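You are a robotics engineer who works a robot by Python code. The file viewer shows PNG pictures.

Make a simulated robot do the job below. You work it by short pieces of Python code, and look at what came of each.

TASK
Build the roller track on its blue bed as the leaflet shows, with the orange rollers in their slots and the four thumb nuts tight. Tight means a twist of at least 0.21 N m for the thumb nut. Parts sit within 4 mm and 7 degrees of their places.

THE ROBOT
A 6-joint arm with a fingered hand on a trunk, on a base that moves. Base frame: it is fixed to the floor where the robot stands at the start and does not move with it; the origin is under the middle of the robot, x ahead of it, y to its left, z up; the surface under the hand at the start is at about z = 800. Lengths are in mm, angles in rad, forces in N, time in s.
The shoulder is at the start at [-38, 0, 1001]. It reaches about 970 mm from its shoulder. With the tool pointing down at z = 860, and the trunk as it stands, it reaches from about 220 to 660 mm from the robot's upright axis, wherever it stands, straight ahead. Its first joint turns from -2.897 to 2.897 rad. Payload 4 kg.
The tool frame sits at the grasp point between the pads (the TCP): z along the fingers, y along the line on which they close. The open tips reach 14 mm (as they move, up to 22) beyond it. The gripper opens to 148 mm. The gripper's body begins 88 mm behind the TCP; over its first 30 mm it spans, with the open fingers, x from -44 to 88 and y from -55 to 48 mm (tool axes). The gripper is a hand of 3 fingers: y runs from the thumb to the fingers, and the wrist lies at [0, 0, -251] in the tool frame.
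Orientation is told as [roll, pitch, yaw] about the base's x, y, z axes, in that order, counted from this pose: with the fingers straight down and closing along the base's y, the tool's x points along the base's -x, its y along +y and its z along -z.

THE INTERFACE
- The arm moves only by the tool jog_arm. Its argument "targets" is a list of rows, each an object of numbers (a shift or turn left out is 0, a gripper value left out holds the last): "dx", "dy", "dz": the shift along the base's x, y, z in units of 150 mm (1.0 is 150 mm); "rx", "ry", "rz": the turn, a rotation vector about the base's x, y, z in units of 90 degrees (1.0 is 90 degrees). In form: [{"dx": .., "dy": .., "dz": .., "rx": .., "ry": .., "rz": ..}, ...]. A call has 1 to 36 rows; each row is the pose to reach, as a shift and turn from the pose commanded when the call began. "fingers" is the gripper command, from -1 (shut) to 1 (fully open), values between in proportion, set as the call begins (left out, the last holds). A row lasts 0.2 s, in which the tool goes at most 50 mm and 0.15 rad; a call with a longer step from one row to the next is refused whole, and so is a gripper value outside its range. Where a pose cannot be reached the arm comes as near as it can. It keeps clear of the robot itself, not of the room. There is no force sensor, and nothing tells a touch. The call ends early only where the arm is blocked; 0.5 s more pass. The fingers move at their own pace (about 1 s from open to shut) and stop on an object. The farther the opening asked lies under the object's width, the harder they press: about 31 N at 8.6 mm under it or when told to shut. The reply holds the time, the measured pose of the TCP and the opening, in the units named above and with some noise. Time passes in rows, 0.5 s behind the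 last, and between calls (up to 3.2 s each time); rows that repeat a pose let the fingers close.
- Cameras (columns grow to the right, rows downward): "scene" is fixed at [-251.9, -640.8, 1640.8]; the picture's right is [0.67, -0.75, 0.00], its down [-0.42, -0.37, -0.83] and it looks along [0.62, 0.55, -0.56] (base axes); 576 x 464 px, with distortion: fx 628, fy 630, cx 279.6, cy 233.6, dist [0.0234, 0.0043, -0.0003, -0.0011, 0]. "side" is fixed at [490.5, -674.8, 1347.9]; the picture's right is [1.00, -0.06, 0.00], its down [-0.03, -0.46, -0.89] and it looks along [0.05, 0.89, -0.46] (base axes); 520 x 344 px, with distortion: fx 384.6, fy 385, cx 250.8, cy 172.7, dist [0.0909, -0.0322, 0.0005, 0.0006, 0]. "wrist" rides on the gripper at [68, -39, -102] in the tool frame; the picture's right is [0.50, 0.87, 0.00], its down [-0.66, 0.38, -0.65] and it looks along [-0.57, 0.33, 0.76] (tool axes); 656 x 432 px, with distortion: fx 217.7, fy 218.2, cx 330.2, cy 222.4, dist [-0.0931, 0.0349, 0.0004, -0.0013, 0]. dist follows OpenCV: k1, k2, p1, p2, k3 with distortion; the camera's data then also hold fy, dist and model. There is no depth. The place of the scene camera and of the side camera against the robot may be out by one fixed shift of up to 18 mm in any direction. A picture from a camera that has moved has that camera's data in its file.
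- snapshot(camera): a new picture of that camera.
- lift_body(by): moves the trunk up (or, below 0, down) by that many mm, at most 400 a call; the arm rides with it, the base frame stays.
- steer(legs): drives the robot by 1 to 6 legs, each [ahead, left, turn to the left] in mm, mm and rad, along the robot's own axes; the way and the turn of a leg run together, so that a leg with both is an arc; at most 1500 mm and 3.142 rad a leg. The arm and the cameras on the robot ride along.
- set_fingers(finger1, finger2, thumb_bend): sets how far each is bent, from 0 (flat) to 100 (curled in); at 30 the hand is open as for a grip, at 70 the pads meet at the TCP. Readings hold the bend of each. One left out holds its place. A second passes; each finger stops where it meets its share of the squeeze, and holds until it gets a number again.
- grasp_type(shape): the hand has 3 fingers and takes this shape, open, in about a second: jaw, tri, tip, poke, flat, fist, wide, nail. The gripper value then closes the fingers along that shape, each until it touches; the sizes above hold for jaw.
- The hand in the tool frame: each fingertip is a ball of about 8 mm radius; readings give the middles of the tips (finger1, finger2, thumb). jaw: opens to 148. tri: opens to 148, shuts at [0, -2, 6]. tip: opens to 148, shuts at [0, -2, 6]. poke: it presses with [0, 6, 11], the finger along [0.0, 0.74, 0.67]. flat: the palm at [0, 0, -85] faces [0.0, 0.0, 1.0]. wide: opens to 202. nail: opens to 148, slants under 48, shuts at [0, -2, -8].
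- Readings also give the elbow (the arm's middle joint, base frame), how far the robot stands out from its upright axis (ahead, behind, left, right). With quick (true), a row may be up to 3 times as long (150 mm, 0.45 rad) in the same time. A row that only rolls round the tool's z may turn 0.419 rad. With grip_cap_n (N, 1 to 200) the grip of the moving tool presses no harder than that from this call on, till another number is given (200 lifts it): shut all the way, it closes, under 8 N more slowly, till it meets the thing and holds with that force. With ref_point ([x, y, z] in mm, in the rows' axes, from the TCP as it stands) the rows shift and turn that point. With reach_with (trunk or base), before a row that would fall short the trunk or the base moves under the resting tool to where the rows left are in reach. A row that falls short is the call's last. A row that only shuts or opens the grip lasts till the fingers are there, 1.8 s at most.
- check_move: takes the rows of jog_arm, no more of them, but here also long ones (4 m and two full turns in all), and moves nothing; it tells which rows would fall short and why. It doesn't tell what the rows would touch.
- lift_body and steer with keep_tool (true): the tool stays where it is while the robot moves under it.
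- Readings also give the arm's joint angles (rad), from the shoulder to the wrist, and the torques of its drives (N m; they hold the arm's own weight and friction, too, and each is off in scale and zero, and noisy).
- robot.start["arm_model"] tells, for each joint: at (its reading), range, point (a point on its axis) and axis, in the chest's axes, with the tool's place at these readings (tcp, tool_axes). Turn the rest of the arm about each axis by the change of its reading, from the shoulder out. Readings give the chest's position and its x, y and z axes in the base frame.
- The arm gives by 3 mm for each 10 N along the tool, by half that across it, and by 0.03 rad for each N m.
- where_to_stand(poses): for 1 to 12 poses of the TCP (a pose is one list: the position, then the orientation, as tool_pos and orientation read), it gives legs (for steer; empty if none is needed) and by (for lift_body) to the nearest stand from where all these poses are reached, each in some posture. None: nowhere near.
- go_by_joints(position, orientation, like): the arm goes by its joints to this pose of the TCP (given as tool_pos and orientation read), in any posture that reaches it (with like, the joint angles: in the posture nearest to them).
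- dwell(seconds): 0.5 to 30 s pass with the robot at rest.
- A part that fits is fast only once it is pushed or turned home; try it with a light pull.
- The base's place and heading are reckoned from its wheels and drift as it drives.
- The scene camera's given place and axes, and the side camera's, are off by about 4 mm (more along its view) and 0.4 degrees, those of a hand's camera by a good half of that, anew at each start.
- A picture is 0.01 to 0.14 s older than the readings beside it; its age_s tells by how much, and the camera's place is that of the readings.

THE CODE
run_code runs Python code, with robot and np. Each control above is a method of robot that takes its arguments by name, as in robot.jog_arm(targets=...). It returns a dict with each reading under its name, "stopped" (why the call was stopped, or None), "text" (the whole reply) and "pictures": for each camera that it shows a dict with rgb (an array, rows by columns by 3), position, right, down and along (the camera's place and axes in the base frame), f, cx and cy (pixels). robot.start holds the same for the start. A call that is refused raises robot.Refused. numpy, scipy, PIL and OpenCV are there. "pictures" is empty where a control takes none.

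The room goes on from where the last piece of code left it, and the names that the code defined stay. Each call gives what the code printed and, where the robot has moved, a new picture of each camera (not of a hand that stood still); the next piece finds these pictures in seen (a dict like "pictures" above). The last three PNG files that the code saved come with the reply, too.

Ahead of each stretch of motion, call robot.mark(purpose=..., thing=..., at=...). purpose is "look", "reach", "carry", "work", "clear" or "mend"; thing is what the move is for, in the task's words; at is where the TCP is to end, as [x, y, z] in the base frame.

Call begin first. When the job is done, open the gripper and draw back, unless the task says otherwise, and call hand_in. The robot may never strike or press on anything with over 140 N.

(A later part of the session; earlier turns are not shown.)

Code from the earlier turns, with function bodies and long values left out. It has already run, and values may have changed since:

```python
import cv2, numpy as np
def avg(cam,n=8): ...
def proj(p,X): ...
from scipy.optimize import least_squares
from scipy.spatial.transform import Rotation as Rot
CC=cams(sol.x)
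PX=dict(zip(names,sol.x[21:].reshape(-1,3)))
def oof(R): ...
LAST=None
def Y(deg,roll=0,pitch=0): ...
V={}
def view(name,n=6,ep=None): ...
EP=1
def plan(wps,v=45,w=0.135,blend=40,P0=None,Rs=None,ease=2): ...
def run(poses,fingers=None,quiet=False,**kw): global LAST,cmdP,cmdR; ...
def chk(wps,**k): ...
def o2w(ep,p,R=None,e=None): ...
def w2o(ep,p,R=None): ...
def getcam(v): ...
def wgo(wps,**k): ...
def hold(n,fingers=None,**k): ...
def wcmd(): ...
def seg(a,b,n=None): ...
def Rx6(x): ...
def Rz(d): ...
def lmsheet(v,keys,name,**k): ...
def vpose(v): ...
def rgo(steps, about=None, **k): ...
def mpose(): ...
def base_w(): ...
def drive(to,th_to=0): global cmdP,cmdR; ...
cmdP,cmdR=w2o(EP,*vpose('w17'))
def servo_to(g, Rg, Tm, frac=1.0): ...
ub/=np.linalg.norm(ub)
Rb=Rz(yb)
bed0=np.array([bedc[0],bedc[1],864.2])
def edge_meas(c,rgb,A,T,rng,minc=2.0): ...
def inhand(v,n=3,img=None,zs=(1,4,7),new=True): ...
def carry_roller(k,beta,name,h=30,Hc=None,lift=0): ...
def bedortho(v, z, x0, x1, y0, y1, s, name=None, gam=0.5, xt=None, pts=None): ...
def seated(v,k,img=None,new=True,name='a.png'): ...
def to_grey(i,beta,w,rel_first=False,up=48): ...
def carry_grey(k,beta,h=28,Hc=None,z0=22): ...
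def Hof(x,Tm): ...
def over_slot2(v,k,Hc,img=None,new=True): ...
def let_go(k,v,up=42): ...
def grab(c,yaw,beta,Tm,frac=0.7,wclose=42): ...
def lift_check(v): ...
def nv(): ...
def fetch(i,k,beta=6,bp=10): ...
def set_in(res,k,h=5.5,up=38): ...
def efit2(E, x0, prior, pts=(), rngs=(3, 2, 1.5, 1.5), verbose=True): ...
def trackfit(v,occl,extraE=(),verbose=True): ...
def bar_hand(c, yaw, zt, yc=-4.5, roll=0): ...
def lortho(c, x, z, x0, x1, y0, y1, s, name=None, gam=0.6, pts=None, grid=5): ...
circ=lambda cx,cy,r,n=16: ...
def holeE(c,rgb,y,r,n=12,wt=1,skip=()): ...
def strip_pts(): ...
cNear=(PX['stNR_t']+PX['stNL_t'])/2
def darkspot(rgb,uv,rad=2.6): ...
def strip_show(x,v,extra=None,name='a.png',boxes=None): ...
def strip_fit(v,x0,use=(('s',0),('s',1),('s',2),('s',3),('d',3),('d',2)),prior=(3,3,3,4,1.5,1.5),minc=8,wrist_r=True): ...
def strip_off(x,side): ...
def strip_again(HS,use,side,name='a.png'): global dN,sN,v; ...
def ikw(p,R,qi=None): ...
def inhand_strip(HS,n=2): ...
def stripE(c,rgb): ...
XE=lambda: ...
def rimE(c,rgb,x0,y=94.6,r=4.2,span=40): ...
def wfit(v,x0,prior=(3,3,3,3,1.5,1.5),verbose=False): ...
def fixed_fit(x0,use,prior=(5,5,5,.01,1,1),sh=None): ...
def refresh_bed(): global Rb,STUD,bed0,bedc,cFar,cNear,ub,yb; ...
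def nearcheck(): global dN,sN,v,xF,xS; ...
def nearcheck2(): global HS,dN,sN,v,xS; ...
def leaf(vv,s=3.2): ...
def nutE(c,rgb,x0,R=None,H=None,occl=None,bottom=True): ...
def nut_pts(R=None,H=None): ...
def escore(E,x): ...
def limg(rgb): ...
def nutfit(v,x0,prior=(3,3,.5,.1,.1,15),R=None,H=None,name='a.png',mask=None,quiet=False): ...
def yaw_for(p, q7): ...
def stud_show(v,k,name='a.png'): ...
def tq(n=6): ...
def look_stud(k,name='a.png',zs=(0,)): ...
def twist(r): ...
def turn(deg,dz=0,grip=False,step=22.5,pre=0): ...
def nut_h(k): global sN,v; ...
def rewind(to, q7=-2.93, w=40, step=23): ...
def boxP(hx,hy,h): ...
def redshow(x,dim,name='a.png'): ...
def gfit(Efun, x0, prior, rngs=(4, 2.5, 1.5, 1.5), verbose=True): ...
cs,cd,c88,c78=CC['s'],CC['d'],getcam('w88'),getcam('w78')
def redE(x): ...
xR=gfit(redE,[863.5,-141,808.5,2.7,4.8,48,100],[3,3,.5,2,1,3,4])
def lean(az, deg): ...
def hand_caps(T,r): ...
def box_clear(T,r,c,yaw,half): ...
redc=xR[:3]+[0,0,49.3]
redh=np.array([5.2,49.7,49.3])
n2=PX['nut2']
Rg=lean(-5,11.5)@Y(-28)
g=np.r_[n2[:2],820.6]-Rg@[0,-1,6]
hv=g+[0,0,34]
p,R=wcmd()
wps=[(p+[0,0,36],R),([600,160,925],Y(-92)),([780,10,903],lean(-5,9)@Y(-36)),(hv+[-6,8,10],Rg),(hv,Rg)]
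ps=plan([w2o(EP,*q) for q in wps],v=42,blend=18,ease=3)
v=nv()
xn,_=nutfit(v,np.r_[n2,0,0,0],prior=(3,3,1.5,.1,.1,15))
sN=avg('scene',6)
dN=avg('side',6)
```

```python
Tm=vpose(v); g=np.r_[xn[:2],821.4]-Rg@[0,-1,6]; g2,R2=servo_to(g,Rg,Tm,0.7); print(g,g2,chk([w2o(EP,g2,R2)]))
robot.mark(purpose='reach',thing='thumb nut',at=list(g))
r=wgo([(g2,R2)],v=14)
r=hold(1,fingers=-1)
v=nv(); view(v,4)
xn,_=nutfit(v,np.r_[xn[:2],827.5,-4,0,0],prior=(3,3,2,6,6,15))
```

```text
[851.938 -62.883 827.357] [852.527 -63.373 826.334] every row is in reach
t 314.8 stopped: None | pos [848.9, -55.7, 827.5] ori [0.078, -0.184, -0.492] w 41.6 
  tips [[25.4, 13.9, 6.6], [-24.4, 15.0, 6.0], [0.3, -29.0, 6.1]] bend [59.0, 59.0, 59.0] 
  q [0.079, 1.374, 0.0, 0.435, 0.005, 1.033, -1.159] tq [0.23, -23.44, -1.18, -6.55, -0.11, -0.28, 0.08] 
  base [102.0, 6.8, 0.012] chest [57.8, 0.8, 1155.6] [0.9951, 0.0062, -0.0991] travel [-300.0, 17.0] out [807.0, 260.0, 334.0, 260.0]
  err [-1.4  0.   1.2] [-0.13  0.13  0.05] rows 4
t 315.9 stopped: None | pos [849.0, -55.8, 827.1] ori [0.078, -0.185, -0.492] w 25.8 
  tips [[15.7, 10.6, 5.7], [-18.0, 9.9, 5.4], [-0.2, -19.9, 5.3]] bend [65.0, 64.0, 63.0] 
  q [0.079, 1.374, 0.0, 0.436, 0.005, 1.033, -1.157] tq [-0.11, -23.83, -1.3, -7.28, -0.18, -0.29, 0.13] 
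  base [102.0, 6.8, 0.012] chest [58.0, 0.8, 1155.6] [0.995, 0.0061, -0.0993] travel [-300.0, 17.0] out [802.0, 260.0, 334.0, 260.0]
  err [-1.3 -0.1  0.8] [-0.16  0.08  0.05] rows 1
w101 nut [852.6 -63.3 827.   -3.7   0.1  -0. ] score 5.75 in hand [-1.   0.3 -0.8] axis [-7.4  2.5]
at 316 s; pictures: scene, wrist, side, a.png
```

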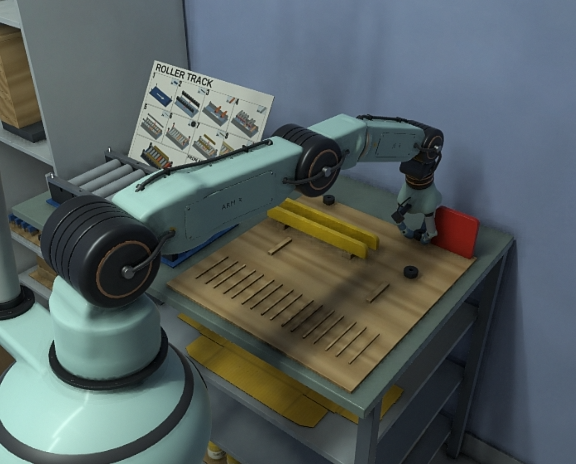

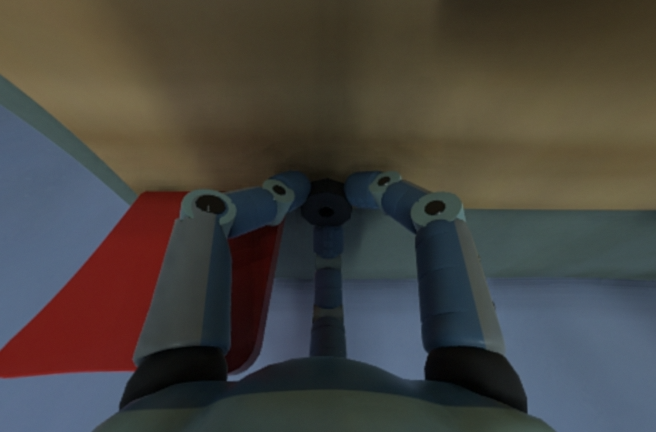

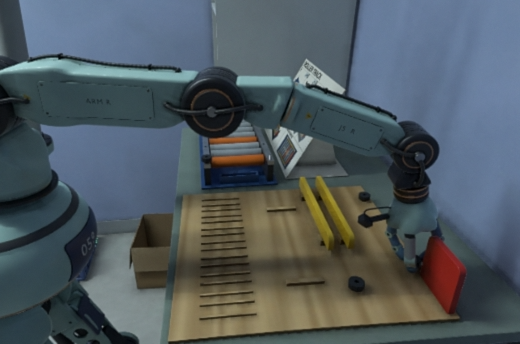

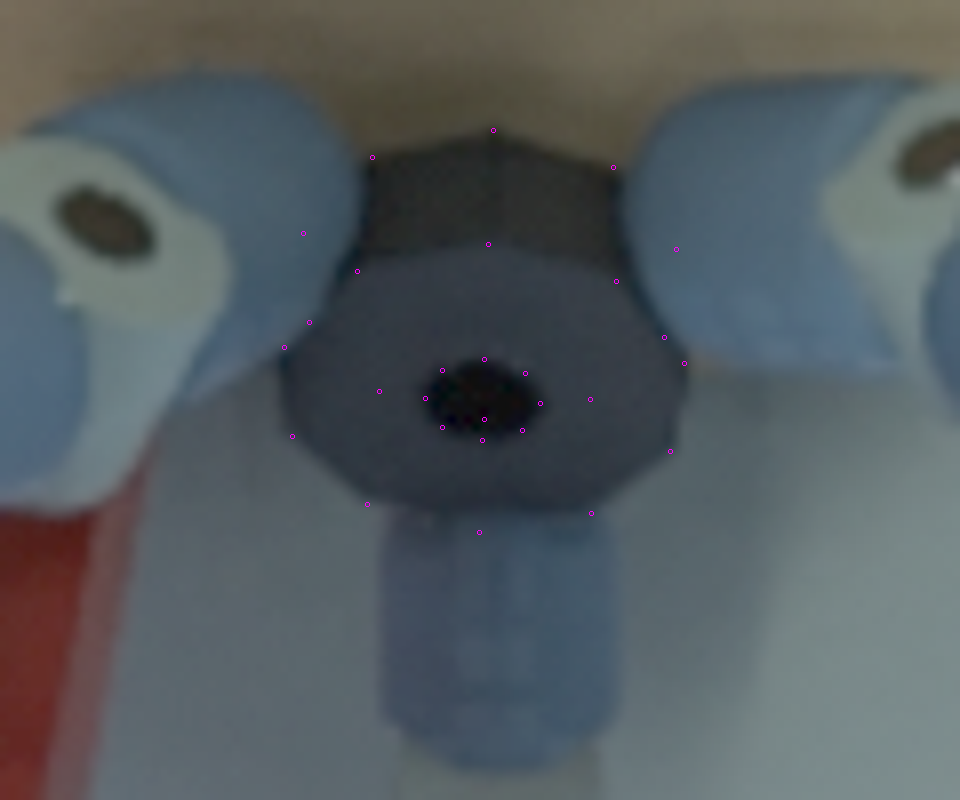

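```python
def nut_in_hand(x,v):
    Tm=vpose(v); return (Tm[1].T@(x[:3]-Tm[0]),Tm[1].T@Rx6(x)[:,2])
def hand_for_nut(H,top,yaw):
    R=Y(yaw); a=R@H[1]; rv=np.cross(a,[0,0,1]); rv=rv/max(np.linalg.norm(rv),1e-9)*np.arccos(np.clip(a[2],-1,1)); R=Rot.from_rotvec(rv).as_matrix()@R
    return np.array(top)-R@H[0],R
def nut_again(H,name='b.png',prior=(1.5,1.5,1.5,4,4,15),n=4):
    global v
    v=nv(); view(v,n); Tm=vpose(v); a=Tm[1]@H[1]; rv=np.cross([0,0,1],a); e=Rot.from_rotvec(rv).as_euler('yxz',degrees=True)
    x,_=nutfit(v,np.r_[Tm[0]+Tm[1]@H[0],e],prior=prior,name=name); return x,nut_in_hand(x,v)
Hn=nut_in_hand(xn,v)
st=PX['stFR_t']; hv,Rh=hand_for_nut(Hn,np.r_[st[:2],938],30); p,R=wcmd(); print(hv,np.degrees(oof(Rh)))
wps=[(p+[-3,5,30],R),(p+[-50,60,70],lean(-5,10)@Y(-22)),(hv+[18,-35,3],Rz(-6)@Rh),(hv,Rh)]
print(chk([w2o(EP,*q) for q in wps]))
ps=plan([w2o(EP,*q) for q in wps],v=15,blend=14); print([round(box_clear(o2w(EP,*q),20,redc,xR[3],redh)) for q in ps[:10]])
robot.mark(purpose='carry',thing='thumb nut',at=[st[0],st[1],900])
r=wgo(wps,v=42,blend=14,ease=3)
xn,Hn=nut_again(Hn); stud_show(v,'FR')
```

```text
[598.658 319.573 937.067] [ 2.499 -7.426 29.838]
every row is in reach
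[7, 8, 13, 22, 34, 46, 58, 70, 83, 96]
t 319.4 stopped: None | pos [595.6, 326.0, 937.0] ori [0.048, -0.128, 0.518] w 26.7 
  tips [[15.9, 9.5, 4.8], [-17.3, 10.3, 4.9], [-0.2, -19.9, 5.3]] bend [65.0, 64.0, 63.0] 
  q [-0.552, 0.698, 0.0, 1.529, -0.014, 0.702, -1.531] tq [-0.98, -19.24, -1.32, -5.77, -0.04, -0.3, 0.09] 
  base [102.0, 6.7, 0.012] chest [57.9, 0.7, 1155.6] [0.995, 0.0061, -0.0992] travel [-300.0, 17.0] out [536.0, 260.0, 378.0, 260.0]
  err [ 0.5 -0.3 -0.1] [ 0.17  0.2  -0.32] rows 15
w102 nut [599.7 320.  938.6   1.4   0.3  -6.7] score 6.74 in hand [-1.3 -0.5 -0.9] axis [-8.1  1.6]
stud in bed [  90.222 -205.227   25.453]
at 319 s; pictures: scene, wrist, side, b.png, a.png
```

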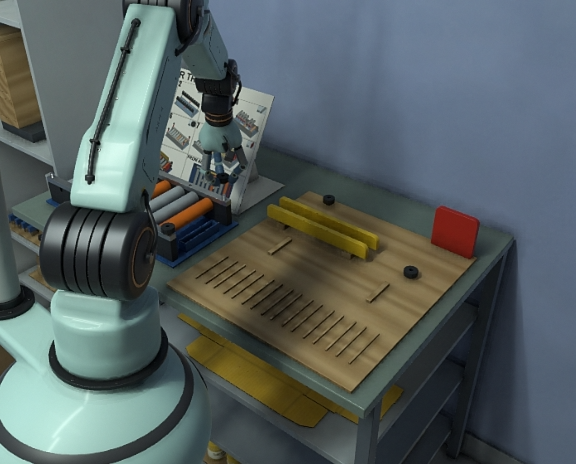

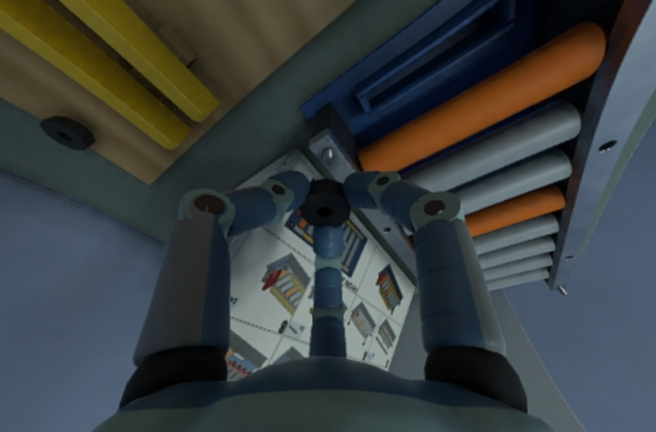

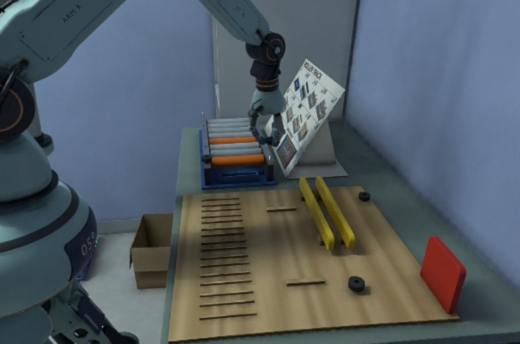

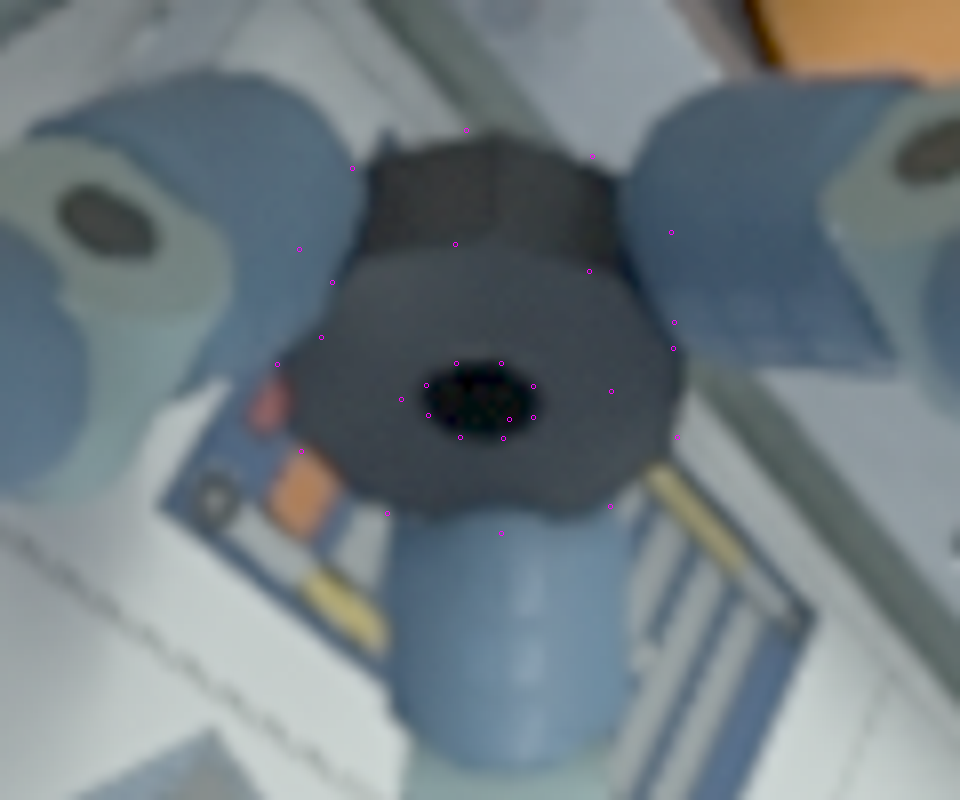

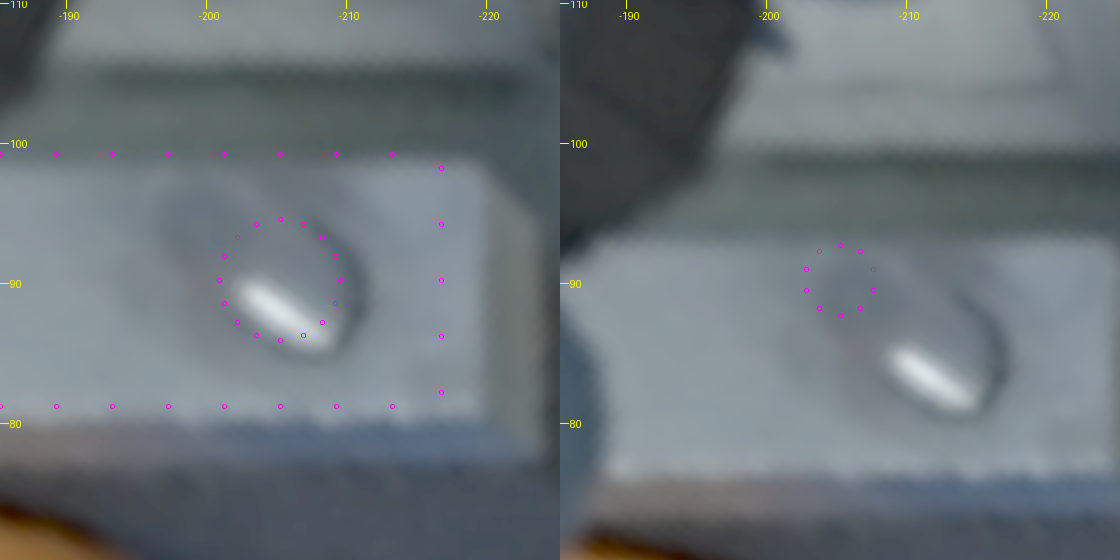

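```python
Hn=(np.array([-1.2,-0.2,-0.8]),np.array([np.radians(-7.9),np.radians(2.0),-0.99])); Hn=(Hn[0],Hn[1]/np.linalg.norm(Hn[1]))
def put_nut(sw,Hn,ztop=897.0):
    Tm=vpose(v); nw=Tm[0]+Tm[1]@Hn[0]; a=Tm[1]@Hn[1]; rv=np.degrees(np.cross(a,[0,0,1])); d=np.r_[(sw-nw)[:2],0]; print('shift',d,'tilt',rv)
    rgo([(d+[0,0,-12],rv),(d+[0,0,911.5-nw[2]],rv)],about=nw,v=10,blend=3,quiet=True)
    Tm=mpose(); nw=Tm[0]+Tm[1]@Hn[0]; d=np.r_[(sw-nw)[:2],0]; print('left',d,nw[2])
    d=d*0.5
    r=rgo([(d+[0,0,-2],[0,0,0]),(d+[0,0,ztop-nw[2]],[0,0,0])],v=4,blend=1)
    return r
sw=bed0+Rb@[89.5,-206.4,0]
r=put_nut(sw,Hn)
xn,H2=nut_again(Hn); sN=avg('scene',4); dN=avg('side',4); look_stud('FR'); print(sw)
```

```text
shift [-0.72  -1.145  0.   ] tilt [-0.257 -0.965  0.   ]
  err [0.1 0.3 0.9] [ 0.06  0.1  -0.32] rows 5
left [-0.335 -1.817  0.   ] 912.2453546302429
t 322.2 stopped: None | pos [594.2, 325.4, 898.1] ori [0.033, -0.141, 0.522] w 27.6 
  tips [[15.1, 9.2, 5.4], [-17.0, 9.2, 4.9], [-0.3, -20.0, 4.9]] bend [65.0, 64.0, 62.0] 
  q [-0.553, 0.759, 0.0, 1.55, -0.04, 0.607, -1.51] tq [0.94, -17.05, -1.36, -4.3, -0.66, -0.26, 0.11] 
  base [102.0, 6.7, 0.012] chest [57.4, 0.8, 1155.7] [0.9951, 0.0061, -0.0987] travel [-300.0, 17.0] out [534.0, 260.0, 377.0, 260.0]
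  err [-0.1  1.1  3.2] [ 0.06  0.1  -0.21] rows 6
w103 nut [599.4 318.7 900.2   0.6   0.2 -11.3] score 6.71 in hand [-1.4 -0.2 -2. ] axis [-8.4  1.2]
[598.698 318.993 864.2  ]
at 322 s; pictures: scene, wrist, side, b.png, t.png, a.png
```

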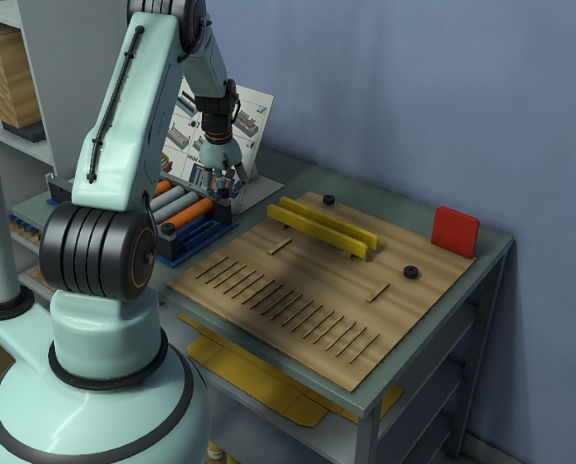

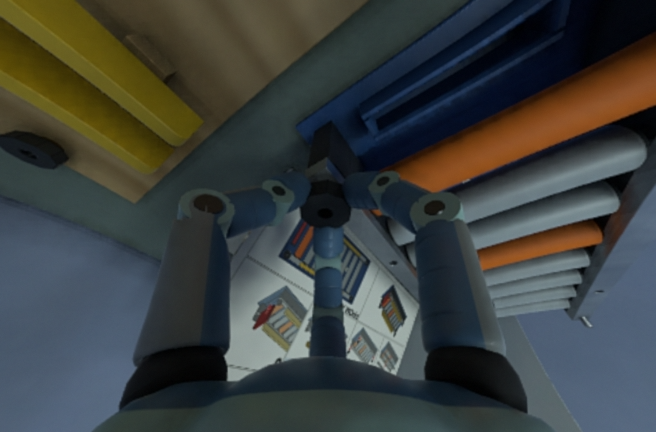

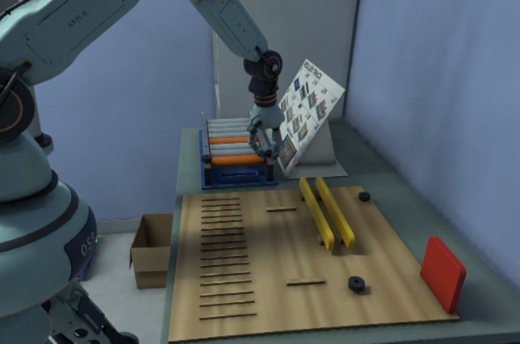

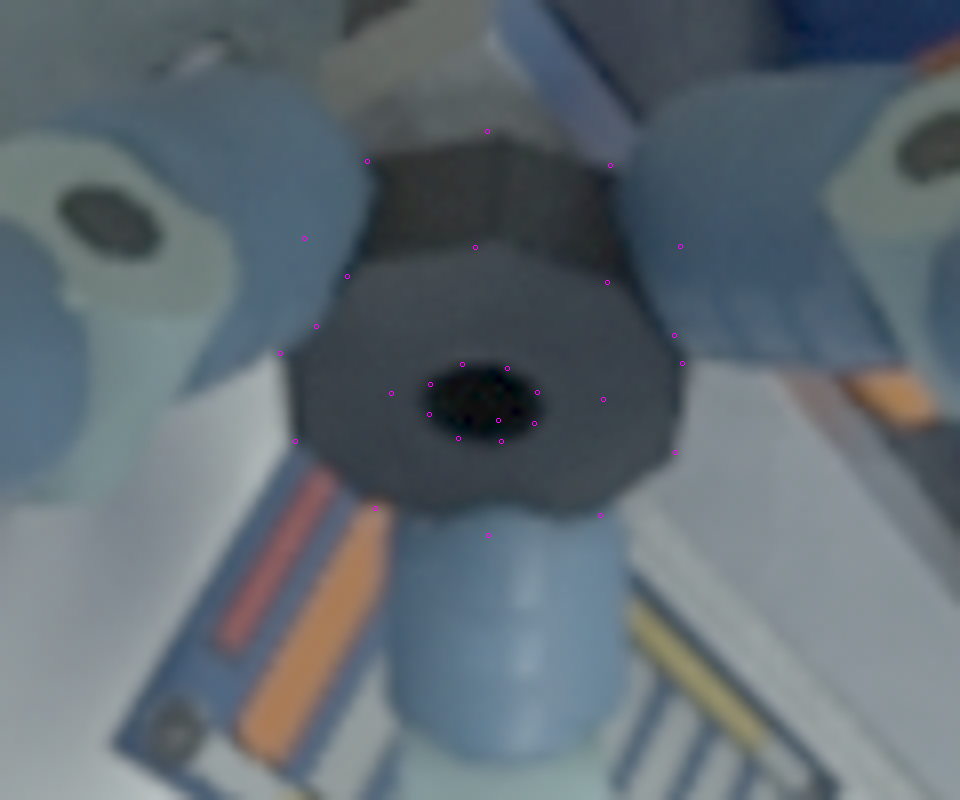

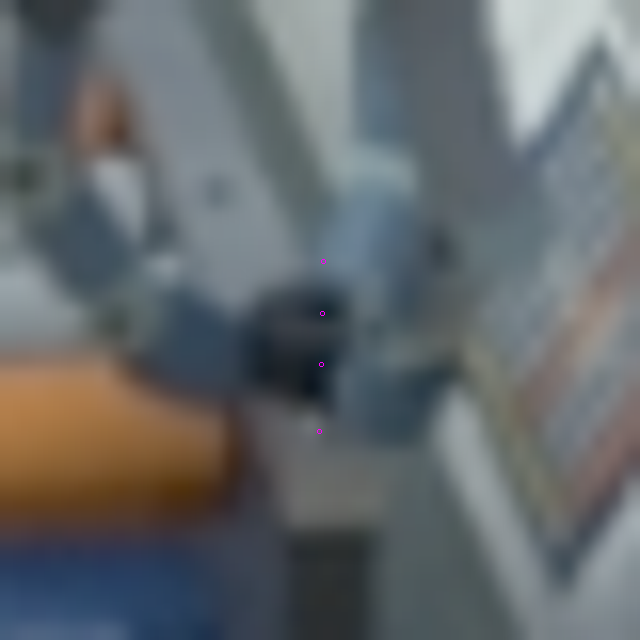

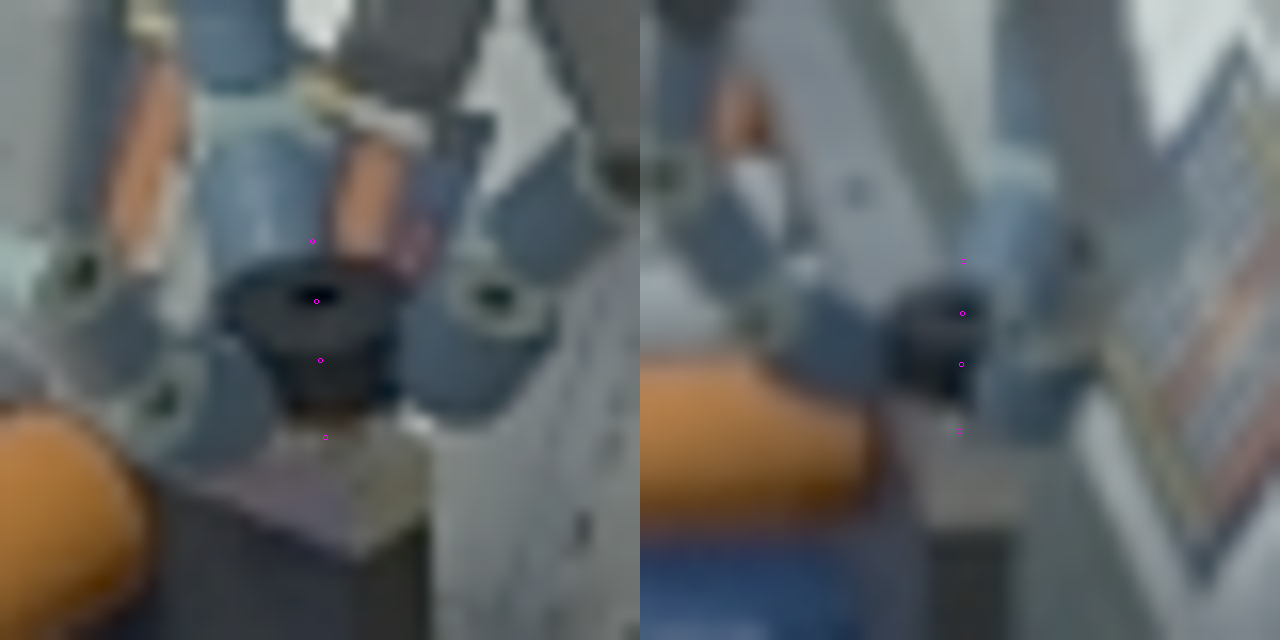

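```python
def upright(to,q7=-2.93,w=40):
    p,R=wcmd(); y1=yaw_for(np.array(to),q7)[0]; y0=np.degrees(oof(R)[2]); y0+=360*np.round((y1-np.degrees(LAST['joint angles'][6]-q7)-y0)/360)
    tilt=Rot.from_matrix(R@Y(y0).T).as_rotvec(); n=max(4,int(np.ceil(abs(y1-y0)/19))); ps=[(cmdP.copy(),cmdR.copy())]
    for i in range(1,n+1):
        f=min(1,i/4); ps.append(w2o(EP,p+(np.array(to)-p)*f,Rot.from_rotvec(tilt*(1-f)).as_matrix()@Y(y0+(y1-y0)*i/n)))
    r=run(ps,w,quiet=True,quick=True); print('   q7 %.2f'%r['joint angles'][6],r['joint torques'],'w',r['gripper_width']); return r
def free_nut(name='b.png'):
    # nut as seen with the fingers open; returns the command position that centres the TCP on it
    global v
    v=nv(); view(v,3); Tm=vpose(v); x,_=nutfit(v,np.r_[Tm[0]+[0,0,.5],0,0,0],prior=(2,2,1,.3,.3,15),name=name)
    return x,Tm
robot.mark(purpose='work',thing='thumb nut',at=[sw[0],sw[1],895])
r=upright([599.0,318.3,900.0])
xn,Tm=free_nut(); print(Tm[0],wcmd()[0])
r=turn(335,dz=-1.2,grip=True,pre=2)
```

```text
err [-0.2 -0.1  1.6] [0.16 0.07 0.08] rows 6
   q7 -2.93 [-1.91, -19.83, -1.34, -5.91, -0.25, -0.14, 0.1] w 39.3
w104 nut [599.5 318.  900.8   0.2   0.2  19.7] score 7.39 in hand [ 1.4 -0.5  0.3] axis [ 0.  -0.3]
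[598.445 319.048 901.089] [599.  318.3 900. ]
  err [-0.6  1.7  2.2] [-0.09  0.24 -0.17] rows 16
   q7 2.92 tq [0.42, -19.5, -1.24, -5.02, -0.96, 0.22, 0.11] z 898.6 cmd 896.8 tips [[17.5, 10.4, 5.7], [-16.3, 9.2, 5.1], [0.4, -19.2, 5.2]] twist 0.8
at 329 s; pictures: scene, wrist, side, b.png
```

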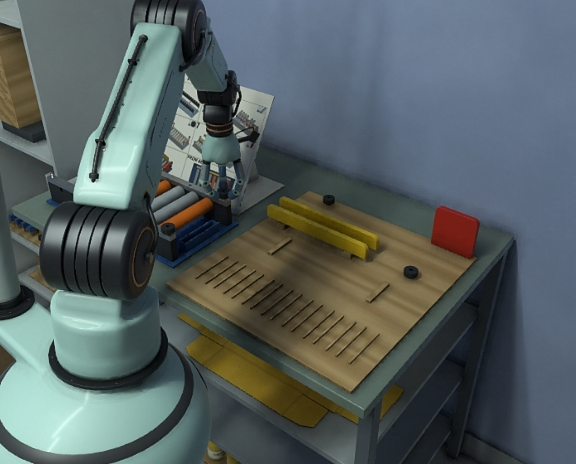

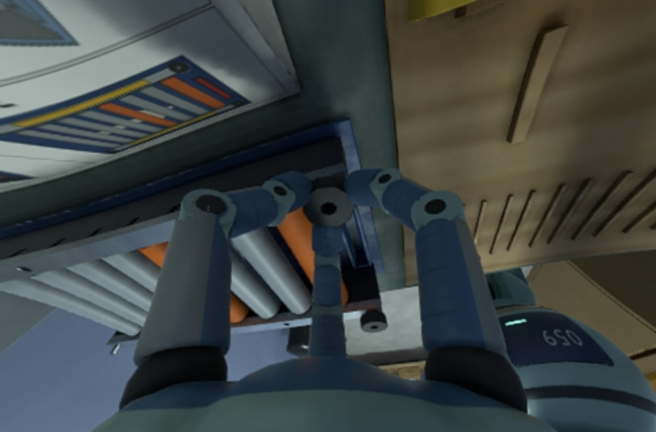

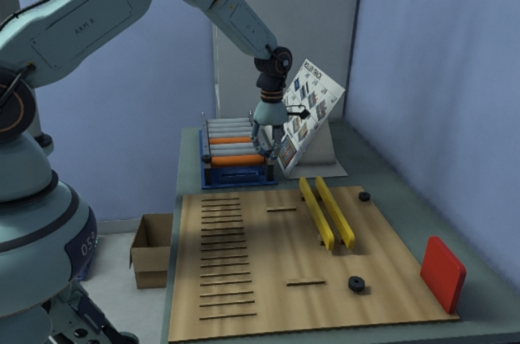

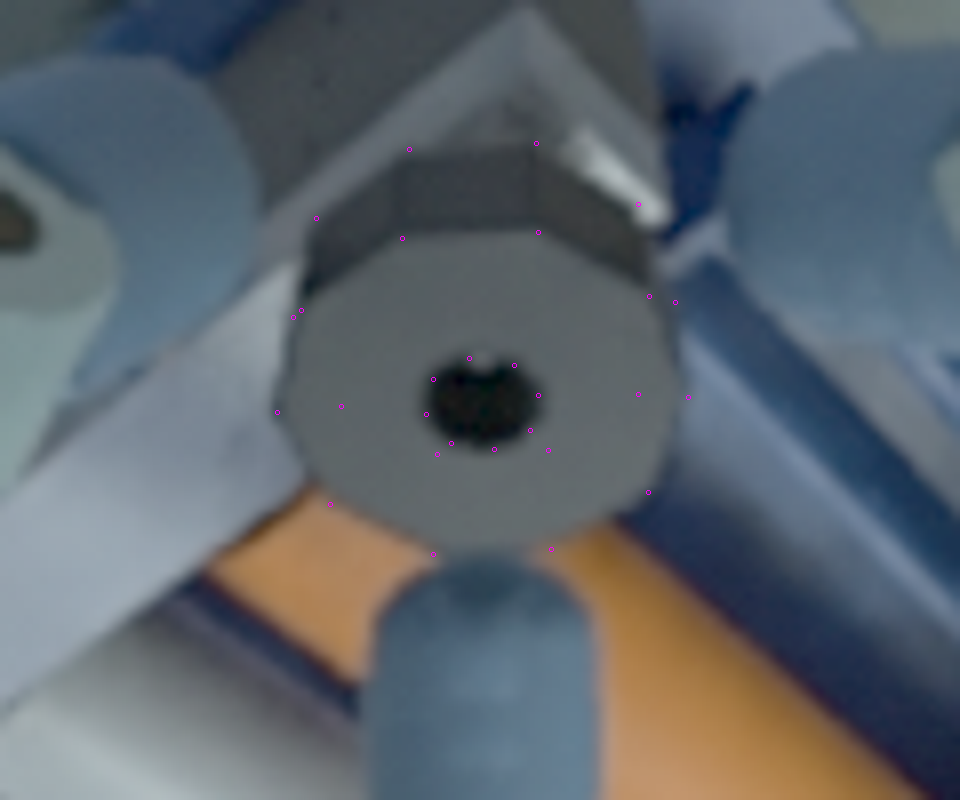

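```python
def strokes(cxy,z0,n0,n1,dzc=-0.5):
    for n in range(n0,n1):
        r=rewind([cxy[0],cxy[1],z0-1.16*n+dzc])
        x,Tm=free_nut()
        r=turn(335,dz=-1.16,grip=True,pre=.3)
        if r['joint torques'][6]>0.3 or twist(r)<-8: print('snug early'); return r
    return r
r=strokes((599.7,317.8),900.5,1,4)
```

```text
err [ 0.9 -0.8  0.3] [-0.05  0.11  0.13] rows 16
   q7 -2.94 [-1.53, -20.6, -1.21, -5.9, -0.14, -0.14, 0.16] w 40.3
w105 nut [599.4 317.9 899.    0.2   0.2  14.2] score 7.55 in hand [-0.9 -0.1 -0.3] axis [ 0.2 -0.1]
  err [ 0.  -1.1 -0.3] [ 0.19  0.29 -0.46] rows 16
   q7 2.91 tq [-3.54, -21.41, -1.2, -6.45, 0.53, -0.12, 0.17] z 896.2 cmd 897.4 tips [[13.8, 10.3, 4.3], [-17.8, 9.0, 4.9], [0.8, -19.0, 4.4]] twist 4.2
  err [0.7 0.2 0.7] [-0.13  0.01  0.24] rows 16
   q7 -2.93 [-1.45, -20.17, -1.25, -5.81, -0.23, -0.21, 0.16] w 38.2
w106 nut [599.3 318.  897.6   0.2   0.2   1.3] score 7.14 in hand [-0.3  0.1 -0.1] axis [ 0.2 -0.1]
  err [ 3.1 -0.5 -0.3] [ 0.04  0.04 -0.58] rows 16
   q7 2.93 tq [-4.4, -19.88, -1.2, -4.08, 0.92, 1.25, 0.16] z 895.9 cmd 896.2 tips [[13.0, 10.0, 5.0], [-21.1, 9.1, 4.9], [-0.1, -18.1, 5.1]] twist 4.8
  err [ 0.9 -0.8  0.6] [ 0.08 -0.03  0.11] rows 16
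   q7 -2.94 [-1.34, -20.71, -1.3, -5.62, -0.2, -0.18, 0.13] w 39.8
w107 nut [601.4 318.3 897.5   0.1   0.2  26.4] score 7.73 in hand [-0.3  0.1 -0.9] axis [ 0.1 -0.3]
  err [ 1.   1.  -0.8] [-0.03 -0.12 -0.13] rows 16
   q7 2.91 tq [-3.64, -21.73, -1.25, -6.7, 0.44, -0.28, 0.12] z 894.7 cmd 895.1 tips [[14.3, 10.4, 4.8], [-17.8, 9.5, 4.9], [-0.4, -19.1, 5.0]] twist 2.3
at 354 s; pictures: scene, wrist, side, b.png
```

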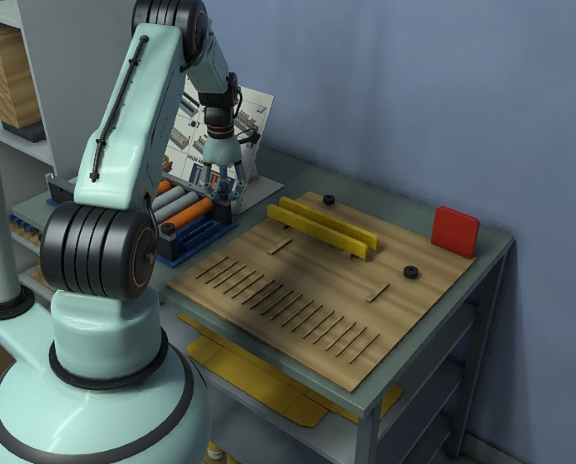

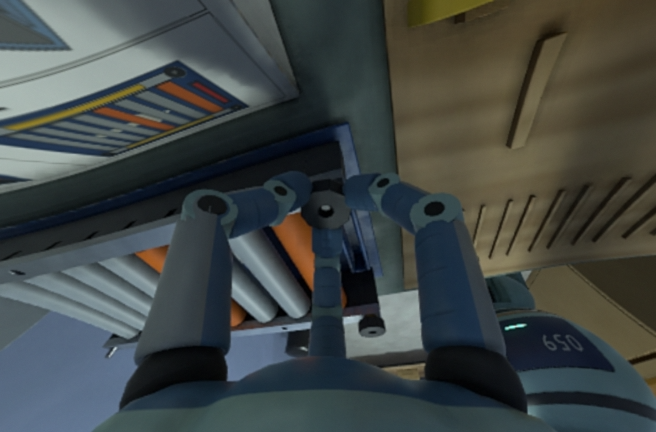

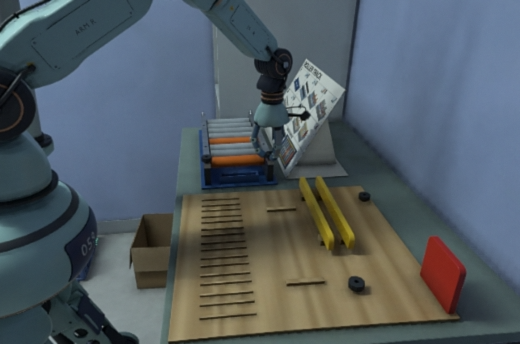

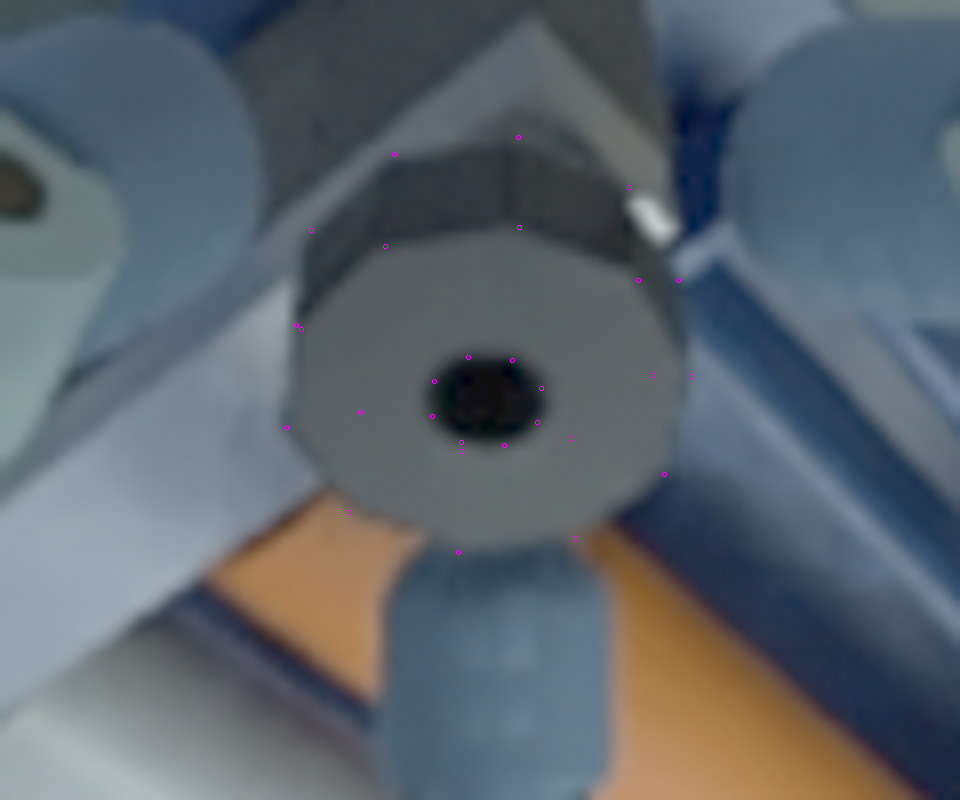

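```python
def tighten(cxy,z,first=140,goal=0.52):
    r=rewind([cxy[0],cxy[1],z]); x,Tm=free_nut(); done=first
    r=turn(first,dz=-first/300,grip=True)
    while True:
        t=r['joint torques'][6]; tw=twist(r)
        if t>=goal: print('tight after',done); return r,True
        if t>0.33: a=float(np.clip((0.64-t)/0.0125,10,28))
        elif tw<-8: a=32
        else: a=45
        if r['joint angles'][6]+np.radians(a)>2.97: print('wrist end'); return r,False
        r=turn(a,dz=-a/400); done+=a
r,ok=tighten((599.6,317.9),895.6)
```

```text
err [0.2 0.2 0.8] [ 0.33 -0.05 -0.12] rows 16
   q7 -2.94 [-1.75, -20.05, -1.33, -6.11, -0.12, -0.22, 0.17] w 41.1
w108 nut [599.3 318.9 896.6   0.2   0.2  13.6] score 6.97 in hand [ 0.2 -0.4  0.1] axis [-0.  -0.3]
  err [-1.   2.1 -0. ] [-0.23 -0.08 -0.44] rows 8
   q7 -0.48 tq [-0.37, -22.41, -1.15, -7.77, -0.84, -0.9, 0.07] z 895.3 cmd 895.1 tips [[16.9, 6.8, 4.7], [-16.0, 12.6, 4.5], [0.0, -18.5, 4.8]] twist -5.1
  err [-0.7  2.1 -0.3] [-0.25  0.04 -0.02] rows 2
   q7 0.30 tq [2.07, -21.77, -1.24, -6.99, -1.19, -0.21, 0.28] z 894.1 cmd 895.0 tips [[16.6, 8.2, 4.9], [-16.0, 12.6, 4.5], [0.0, -18.5, 4.8]] twist -3.8
  err [-0.3  1.6 -0.4] [-0.1   0.31  0.52] rows 2
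   q7 1.07 tq [2.65, -22.16, -1.27, -6.57, -0.96, -0.38, 0.56] z 894.8 cmd 894.9 tips [[19.1, 5.3, 5.4], [-13.3, 13.8, 5.0], [0.0, -18.5, 4.8]] twist -9.9
tight after 230
at 363 s; pictures: scene, wrist, side, b.png
```

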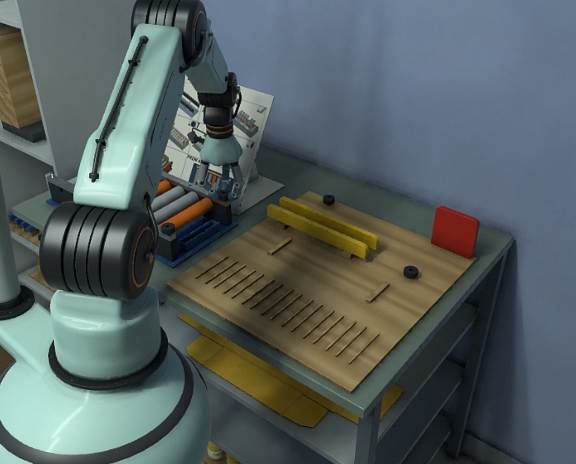

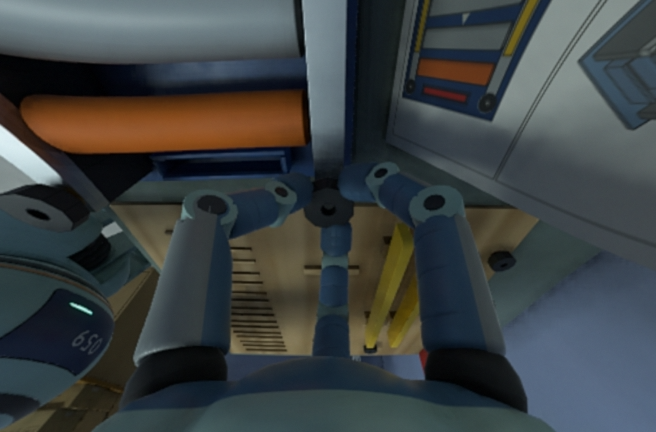

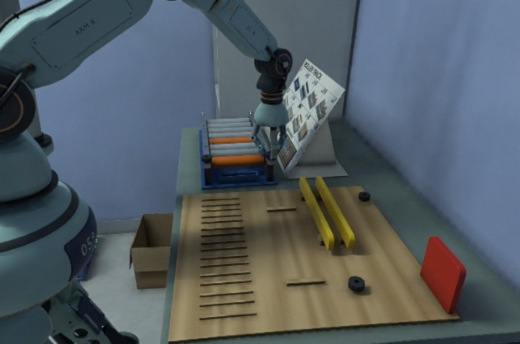

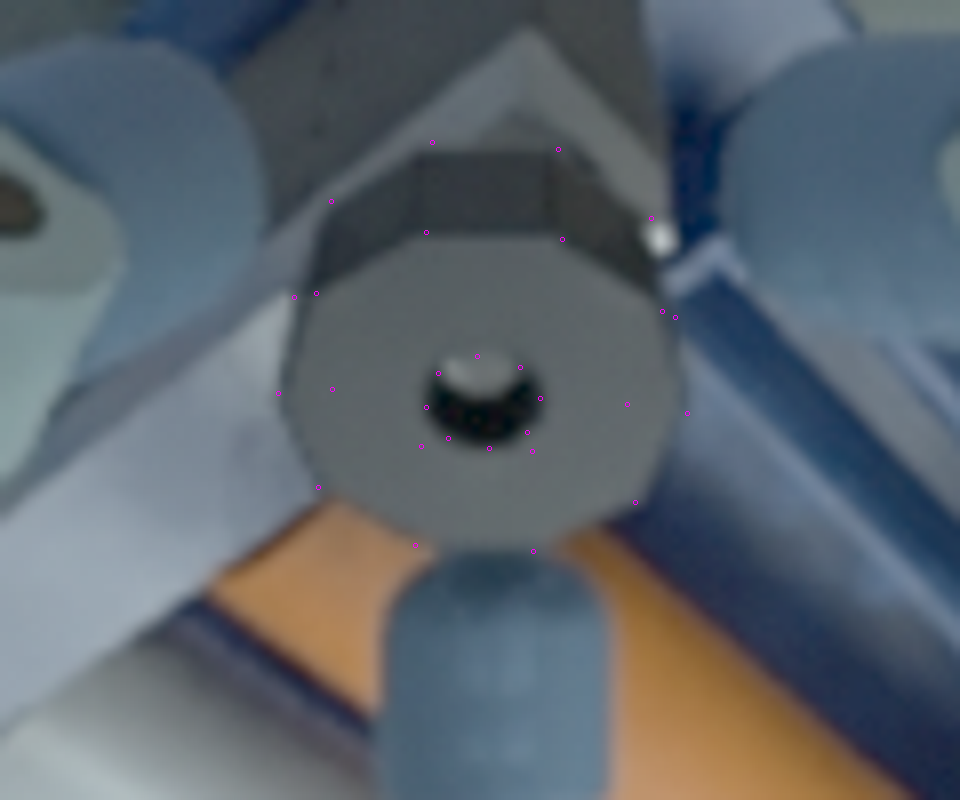

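```python
n3=np.array([720.0,-123.4,826.6]); Rg=Y(-5); g=np.r_[n3[:2],827.6]; hv=g+[0,0,34]; p,R=wcmd(); print(np.degrees(oof(R)))
wps=[(p+[0,0,34],R),([640,150,925],Y(-75)),([708,-80,890],Y(-14)),(hv,Rg)]
print(chk([w2o(EP,*q) for q in wps]))
robot.mark(purpose='reach',thing='thumb nut',at=list(g))
ps=plan([w2o(EP,*q) for q in wps],v=42,w=0.145,blend=18)
r=run([(cmdP.copy(),cmdR.copy())]+ps,44)
v=nv(); view(v,4); print(vpose(v)[0],wcmd()[0])
xn,_=nutfit(v,np.r_[n3,0,0,0],prior=(3,3,.7,.1,.1,15))
```

```text
[   0.       0.    -116.913]
every row is in reach
t 368.0 stopped: None | pos [717.8, -115.5, 861.3] ori [0.002, 0.003, -0.086] w 44.7 
  tips [[26.4, 15.0, 5.5], [-25.7, 15.3, 6.2], [0.2, -30.2, 5.8]] bend [58.0, 58.0, 58.0] 
  q [0.188, 0.977, 0.0, 1.168, 0.026, 0.902, -1.684] tq [0.1, -21.74, -1.27, -6.05, -0.17, -0.09, 0.13] 
  base [102.0, 6.7, 0.012] chest [58.3, 1.7, 1156.1] [0.995, 0.0062, -0.0992] travel [-300.0, 17.0] out [681.0, 260.0, 334.0, 260.0]
  err [-0.2  0.7 -0.3] [ 0.13  0.16 -0.12] rows 18
[ 720.444 -121.885  862.295] [ 720.  -123.4  861.6]
w109 nut [ 720.  -123.3  827.8   -0.    -0.    36. ] score 5.81 in hand [ 0.3 -1.5 34.5] axis [0.1 0. ]
at 368 s; pictures: scene, wrist, side, a.png
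```

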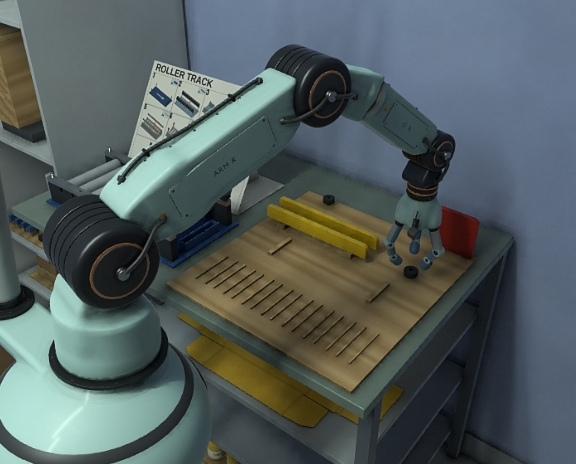

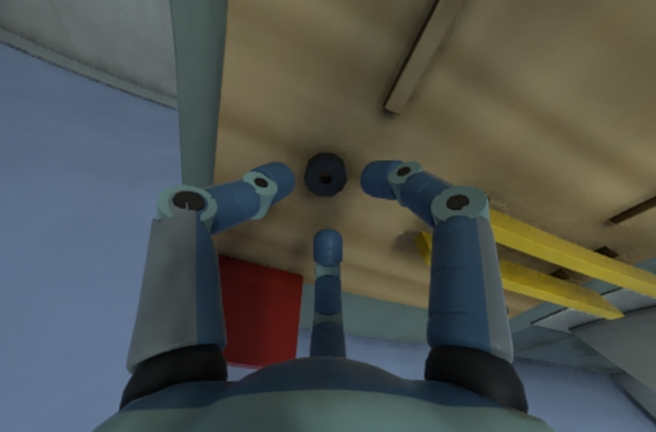

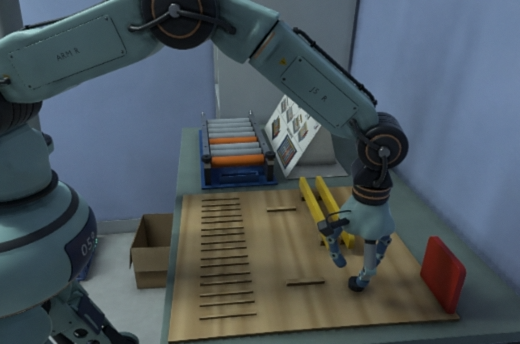

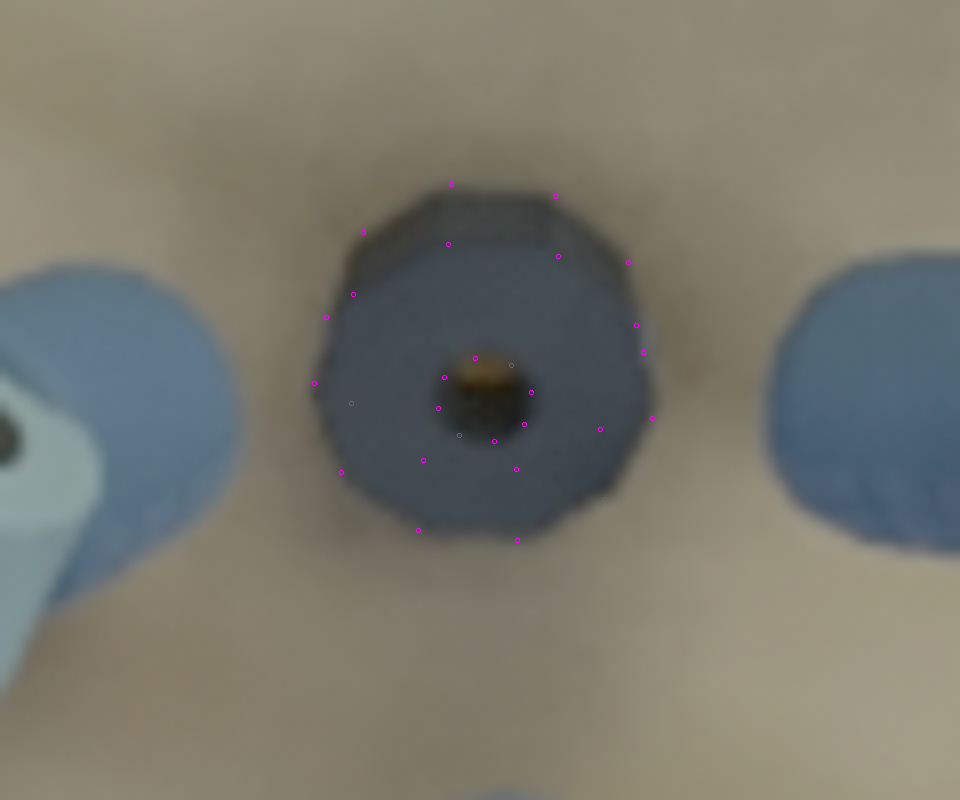

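```python
r=rgo([([0,-0.4,-33.2],[0,0,0])],v=16,quiet=True)
r=hold(1,fingers=-1)
xn,Hn=nut_again((np.array([0,-1.2,0.]),np.array([0,0,-1.])))
if abs(r['gripper_width']-27)<3 and np.abs(Hn[0]).max()<3.5:
    p,R=wcmd(); st=PX['stFL_t']
    robot.mark(purpose='carry',thing='thumb nut',at=[st[0],st[1],900])
    r=wgo([(p+[-6,6,45],Y(-3)),([600,110,938],Y(70))],v=42,w=0.145,blend=20)
    r=drive([86,235])
    v=nv(); view(v,5); print(v,base_w())
    PX['nutNR']=np.r_[PX['stNR_t'][:2],895.5]; PX['nutFR']=np.r_[PX['stFR_t'][:2],895.5]
    PX['ns_l']=np.r_[cNear[:2],876.3]+ub*94.6; PX['ns_r']=np.r_[cNear[:2],876.3]-ub*94.6
    SH=lmsheet(v,['fs_l','fs_r','ns_l','ns_r','nutNR','nutFR','nut1','brd_FL','brd_NL','stFL_t','stNL_t','bed_FR'],'a.png',r=14,s=8.5)
```

```text
err [1.1 0.2 1. ] [ 0.13  0.16 -0.12] rows 4
t 370.9 stopped: None | pos [719.1, -116.5, 829.1] ori [0.002, 0.003, -0.086] w 27.0 
  tips [[16.7, 9.8, 4.7], [-16.2, 10.2, 5.8], [0.1, -19.1, 5.4]] bend [64.0, 65.0, 63.0] 
  q [0.188, 1.038, 0.0, 1.143, 0.026, 0.864, -1.682] tq [0.21, -22.15, -1.24, -5.96, -0.19, -0.1, 0.14] 
  base [102.0, 6.8, 0.012] chest [58.3, 1.8, 1156.1] [0.995, 0.0061, -0.0992] travel [-300.0, 17.0] out [675.0, 260.0, 334.0, 260.0]
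  err [1.1 0.1 0.7] [ 0.13  0.16 -0.12] rows 1
w110 nut [ 718.7 -123.5  829.4   -1.7   -0.1    4.7] score 5.93 in hand [ 2.4 -0.2 -0. ] axis [ 1.8 -0.1]
t 373.7 stopped: None | pos [597.4, 116.7, 936.7] ori [-0.004, -0.001, 1.226] w 27.1 
  tips [[16.7, 9.8, 4.7], [-16.3, 10.1, 5.0], [0.3, -21.2, 4.6]] bend [64.0, 65.0, 63.0] 
  q [-0.22, 0.578, 0.0, 1.74, -0.033, 0.723, -2.546] tq [-0.08, -17.11, -1.35, -5.73, -0.11, -0.07, 0.11] 
  base [102.0, 6.8, 0.012] chest [58.2, 1.9, 1156.1] [0.9951, 0.0061, -0.0992] travel [-300.0, 17.0] out [559.0, 260.0, 334.0, 260.0]
  err [ 0.2 -0.1 -1.3] [-0.02 -0.24  0.05] rows 12
t 376.7 stopped: None | pos [577.9, 349.0, 936.9] ori [-0.002, -0.003, 1.228] w 27.3 
  tips [[17.4, 9.6, 4.7], [-15.9, 8.6, 4.8], [0.3, -21.2, 4.6]] bend [64.0, 65.0, 62.0] 
  q [-0.22, 0.578, 0.0, 1.738, -0.03, 0.724, -2.546] tq [-0.82, -17.41, -1.18, -5.41, -0.28, -0.11, 0.18] 
  base [86.4, 232.2, 0.008] chest [39.0, 230.5, 1155.2] [0.995, 0.0094, -0.0992] travel [-300.0, 17.0] out [560.0, 260.0, 335.0, 260.0]
w111 (array([ 89.632, 227.181,   0.   ]), np.float64(0.006086038532833104))
Traceback (most recent call last):
  File "code148", line 12, in <module>
    SH=lmsheet(v,['fs_l','fs_r','ns_l','ns_r','nutNR','nutFR','nut1','brd_FL','brd_NL','stFL_t','stNL_t','bed_FR'],'a.png',r=14,s=8.5)
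  File "code30", line 8, in lmsheet
    sheet(its,name,**k); return SH
    ~~~~~^^^^^^^^^^^^^^
  File "code14", line 47, in sheet
    n=len(items); W=2*r*s; im=Image.new('RGB',(cols*W,-(-n//cols)*W)); d=ImageDraw.Draw(im)
                              ~~~~~~~~~^^^^^^^^^^^^^^^^^^^^^^^^^^^^^^
TypeError: 'float' object cannot be interpreted as an integer
at 377 s; pictures: scene, wrist, side, b.png
```

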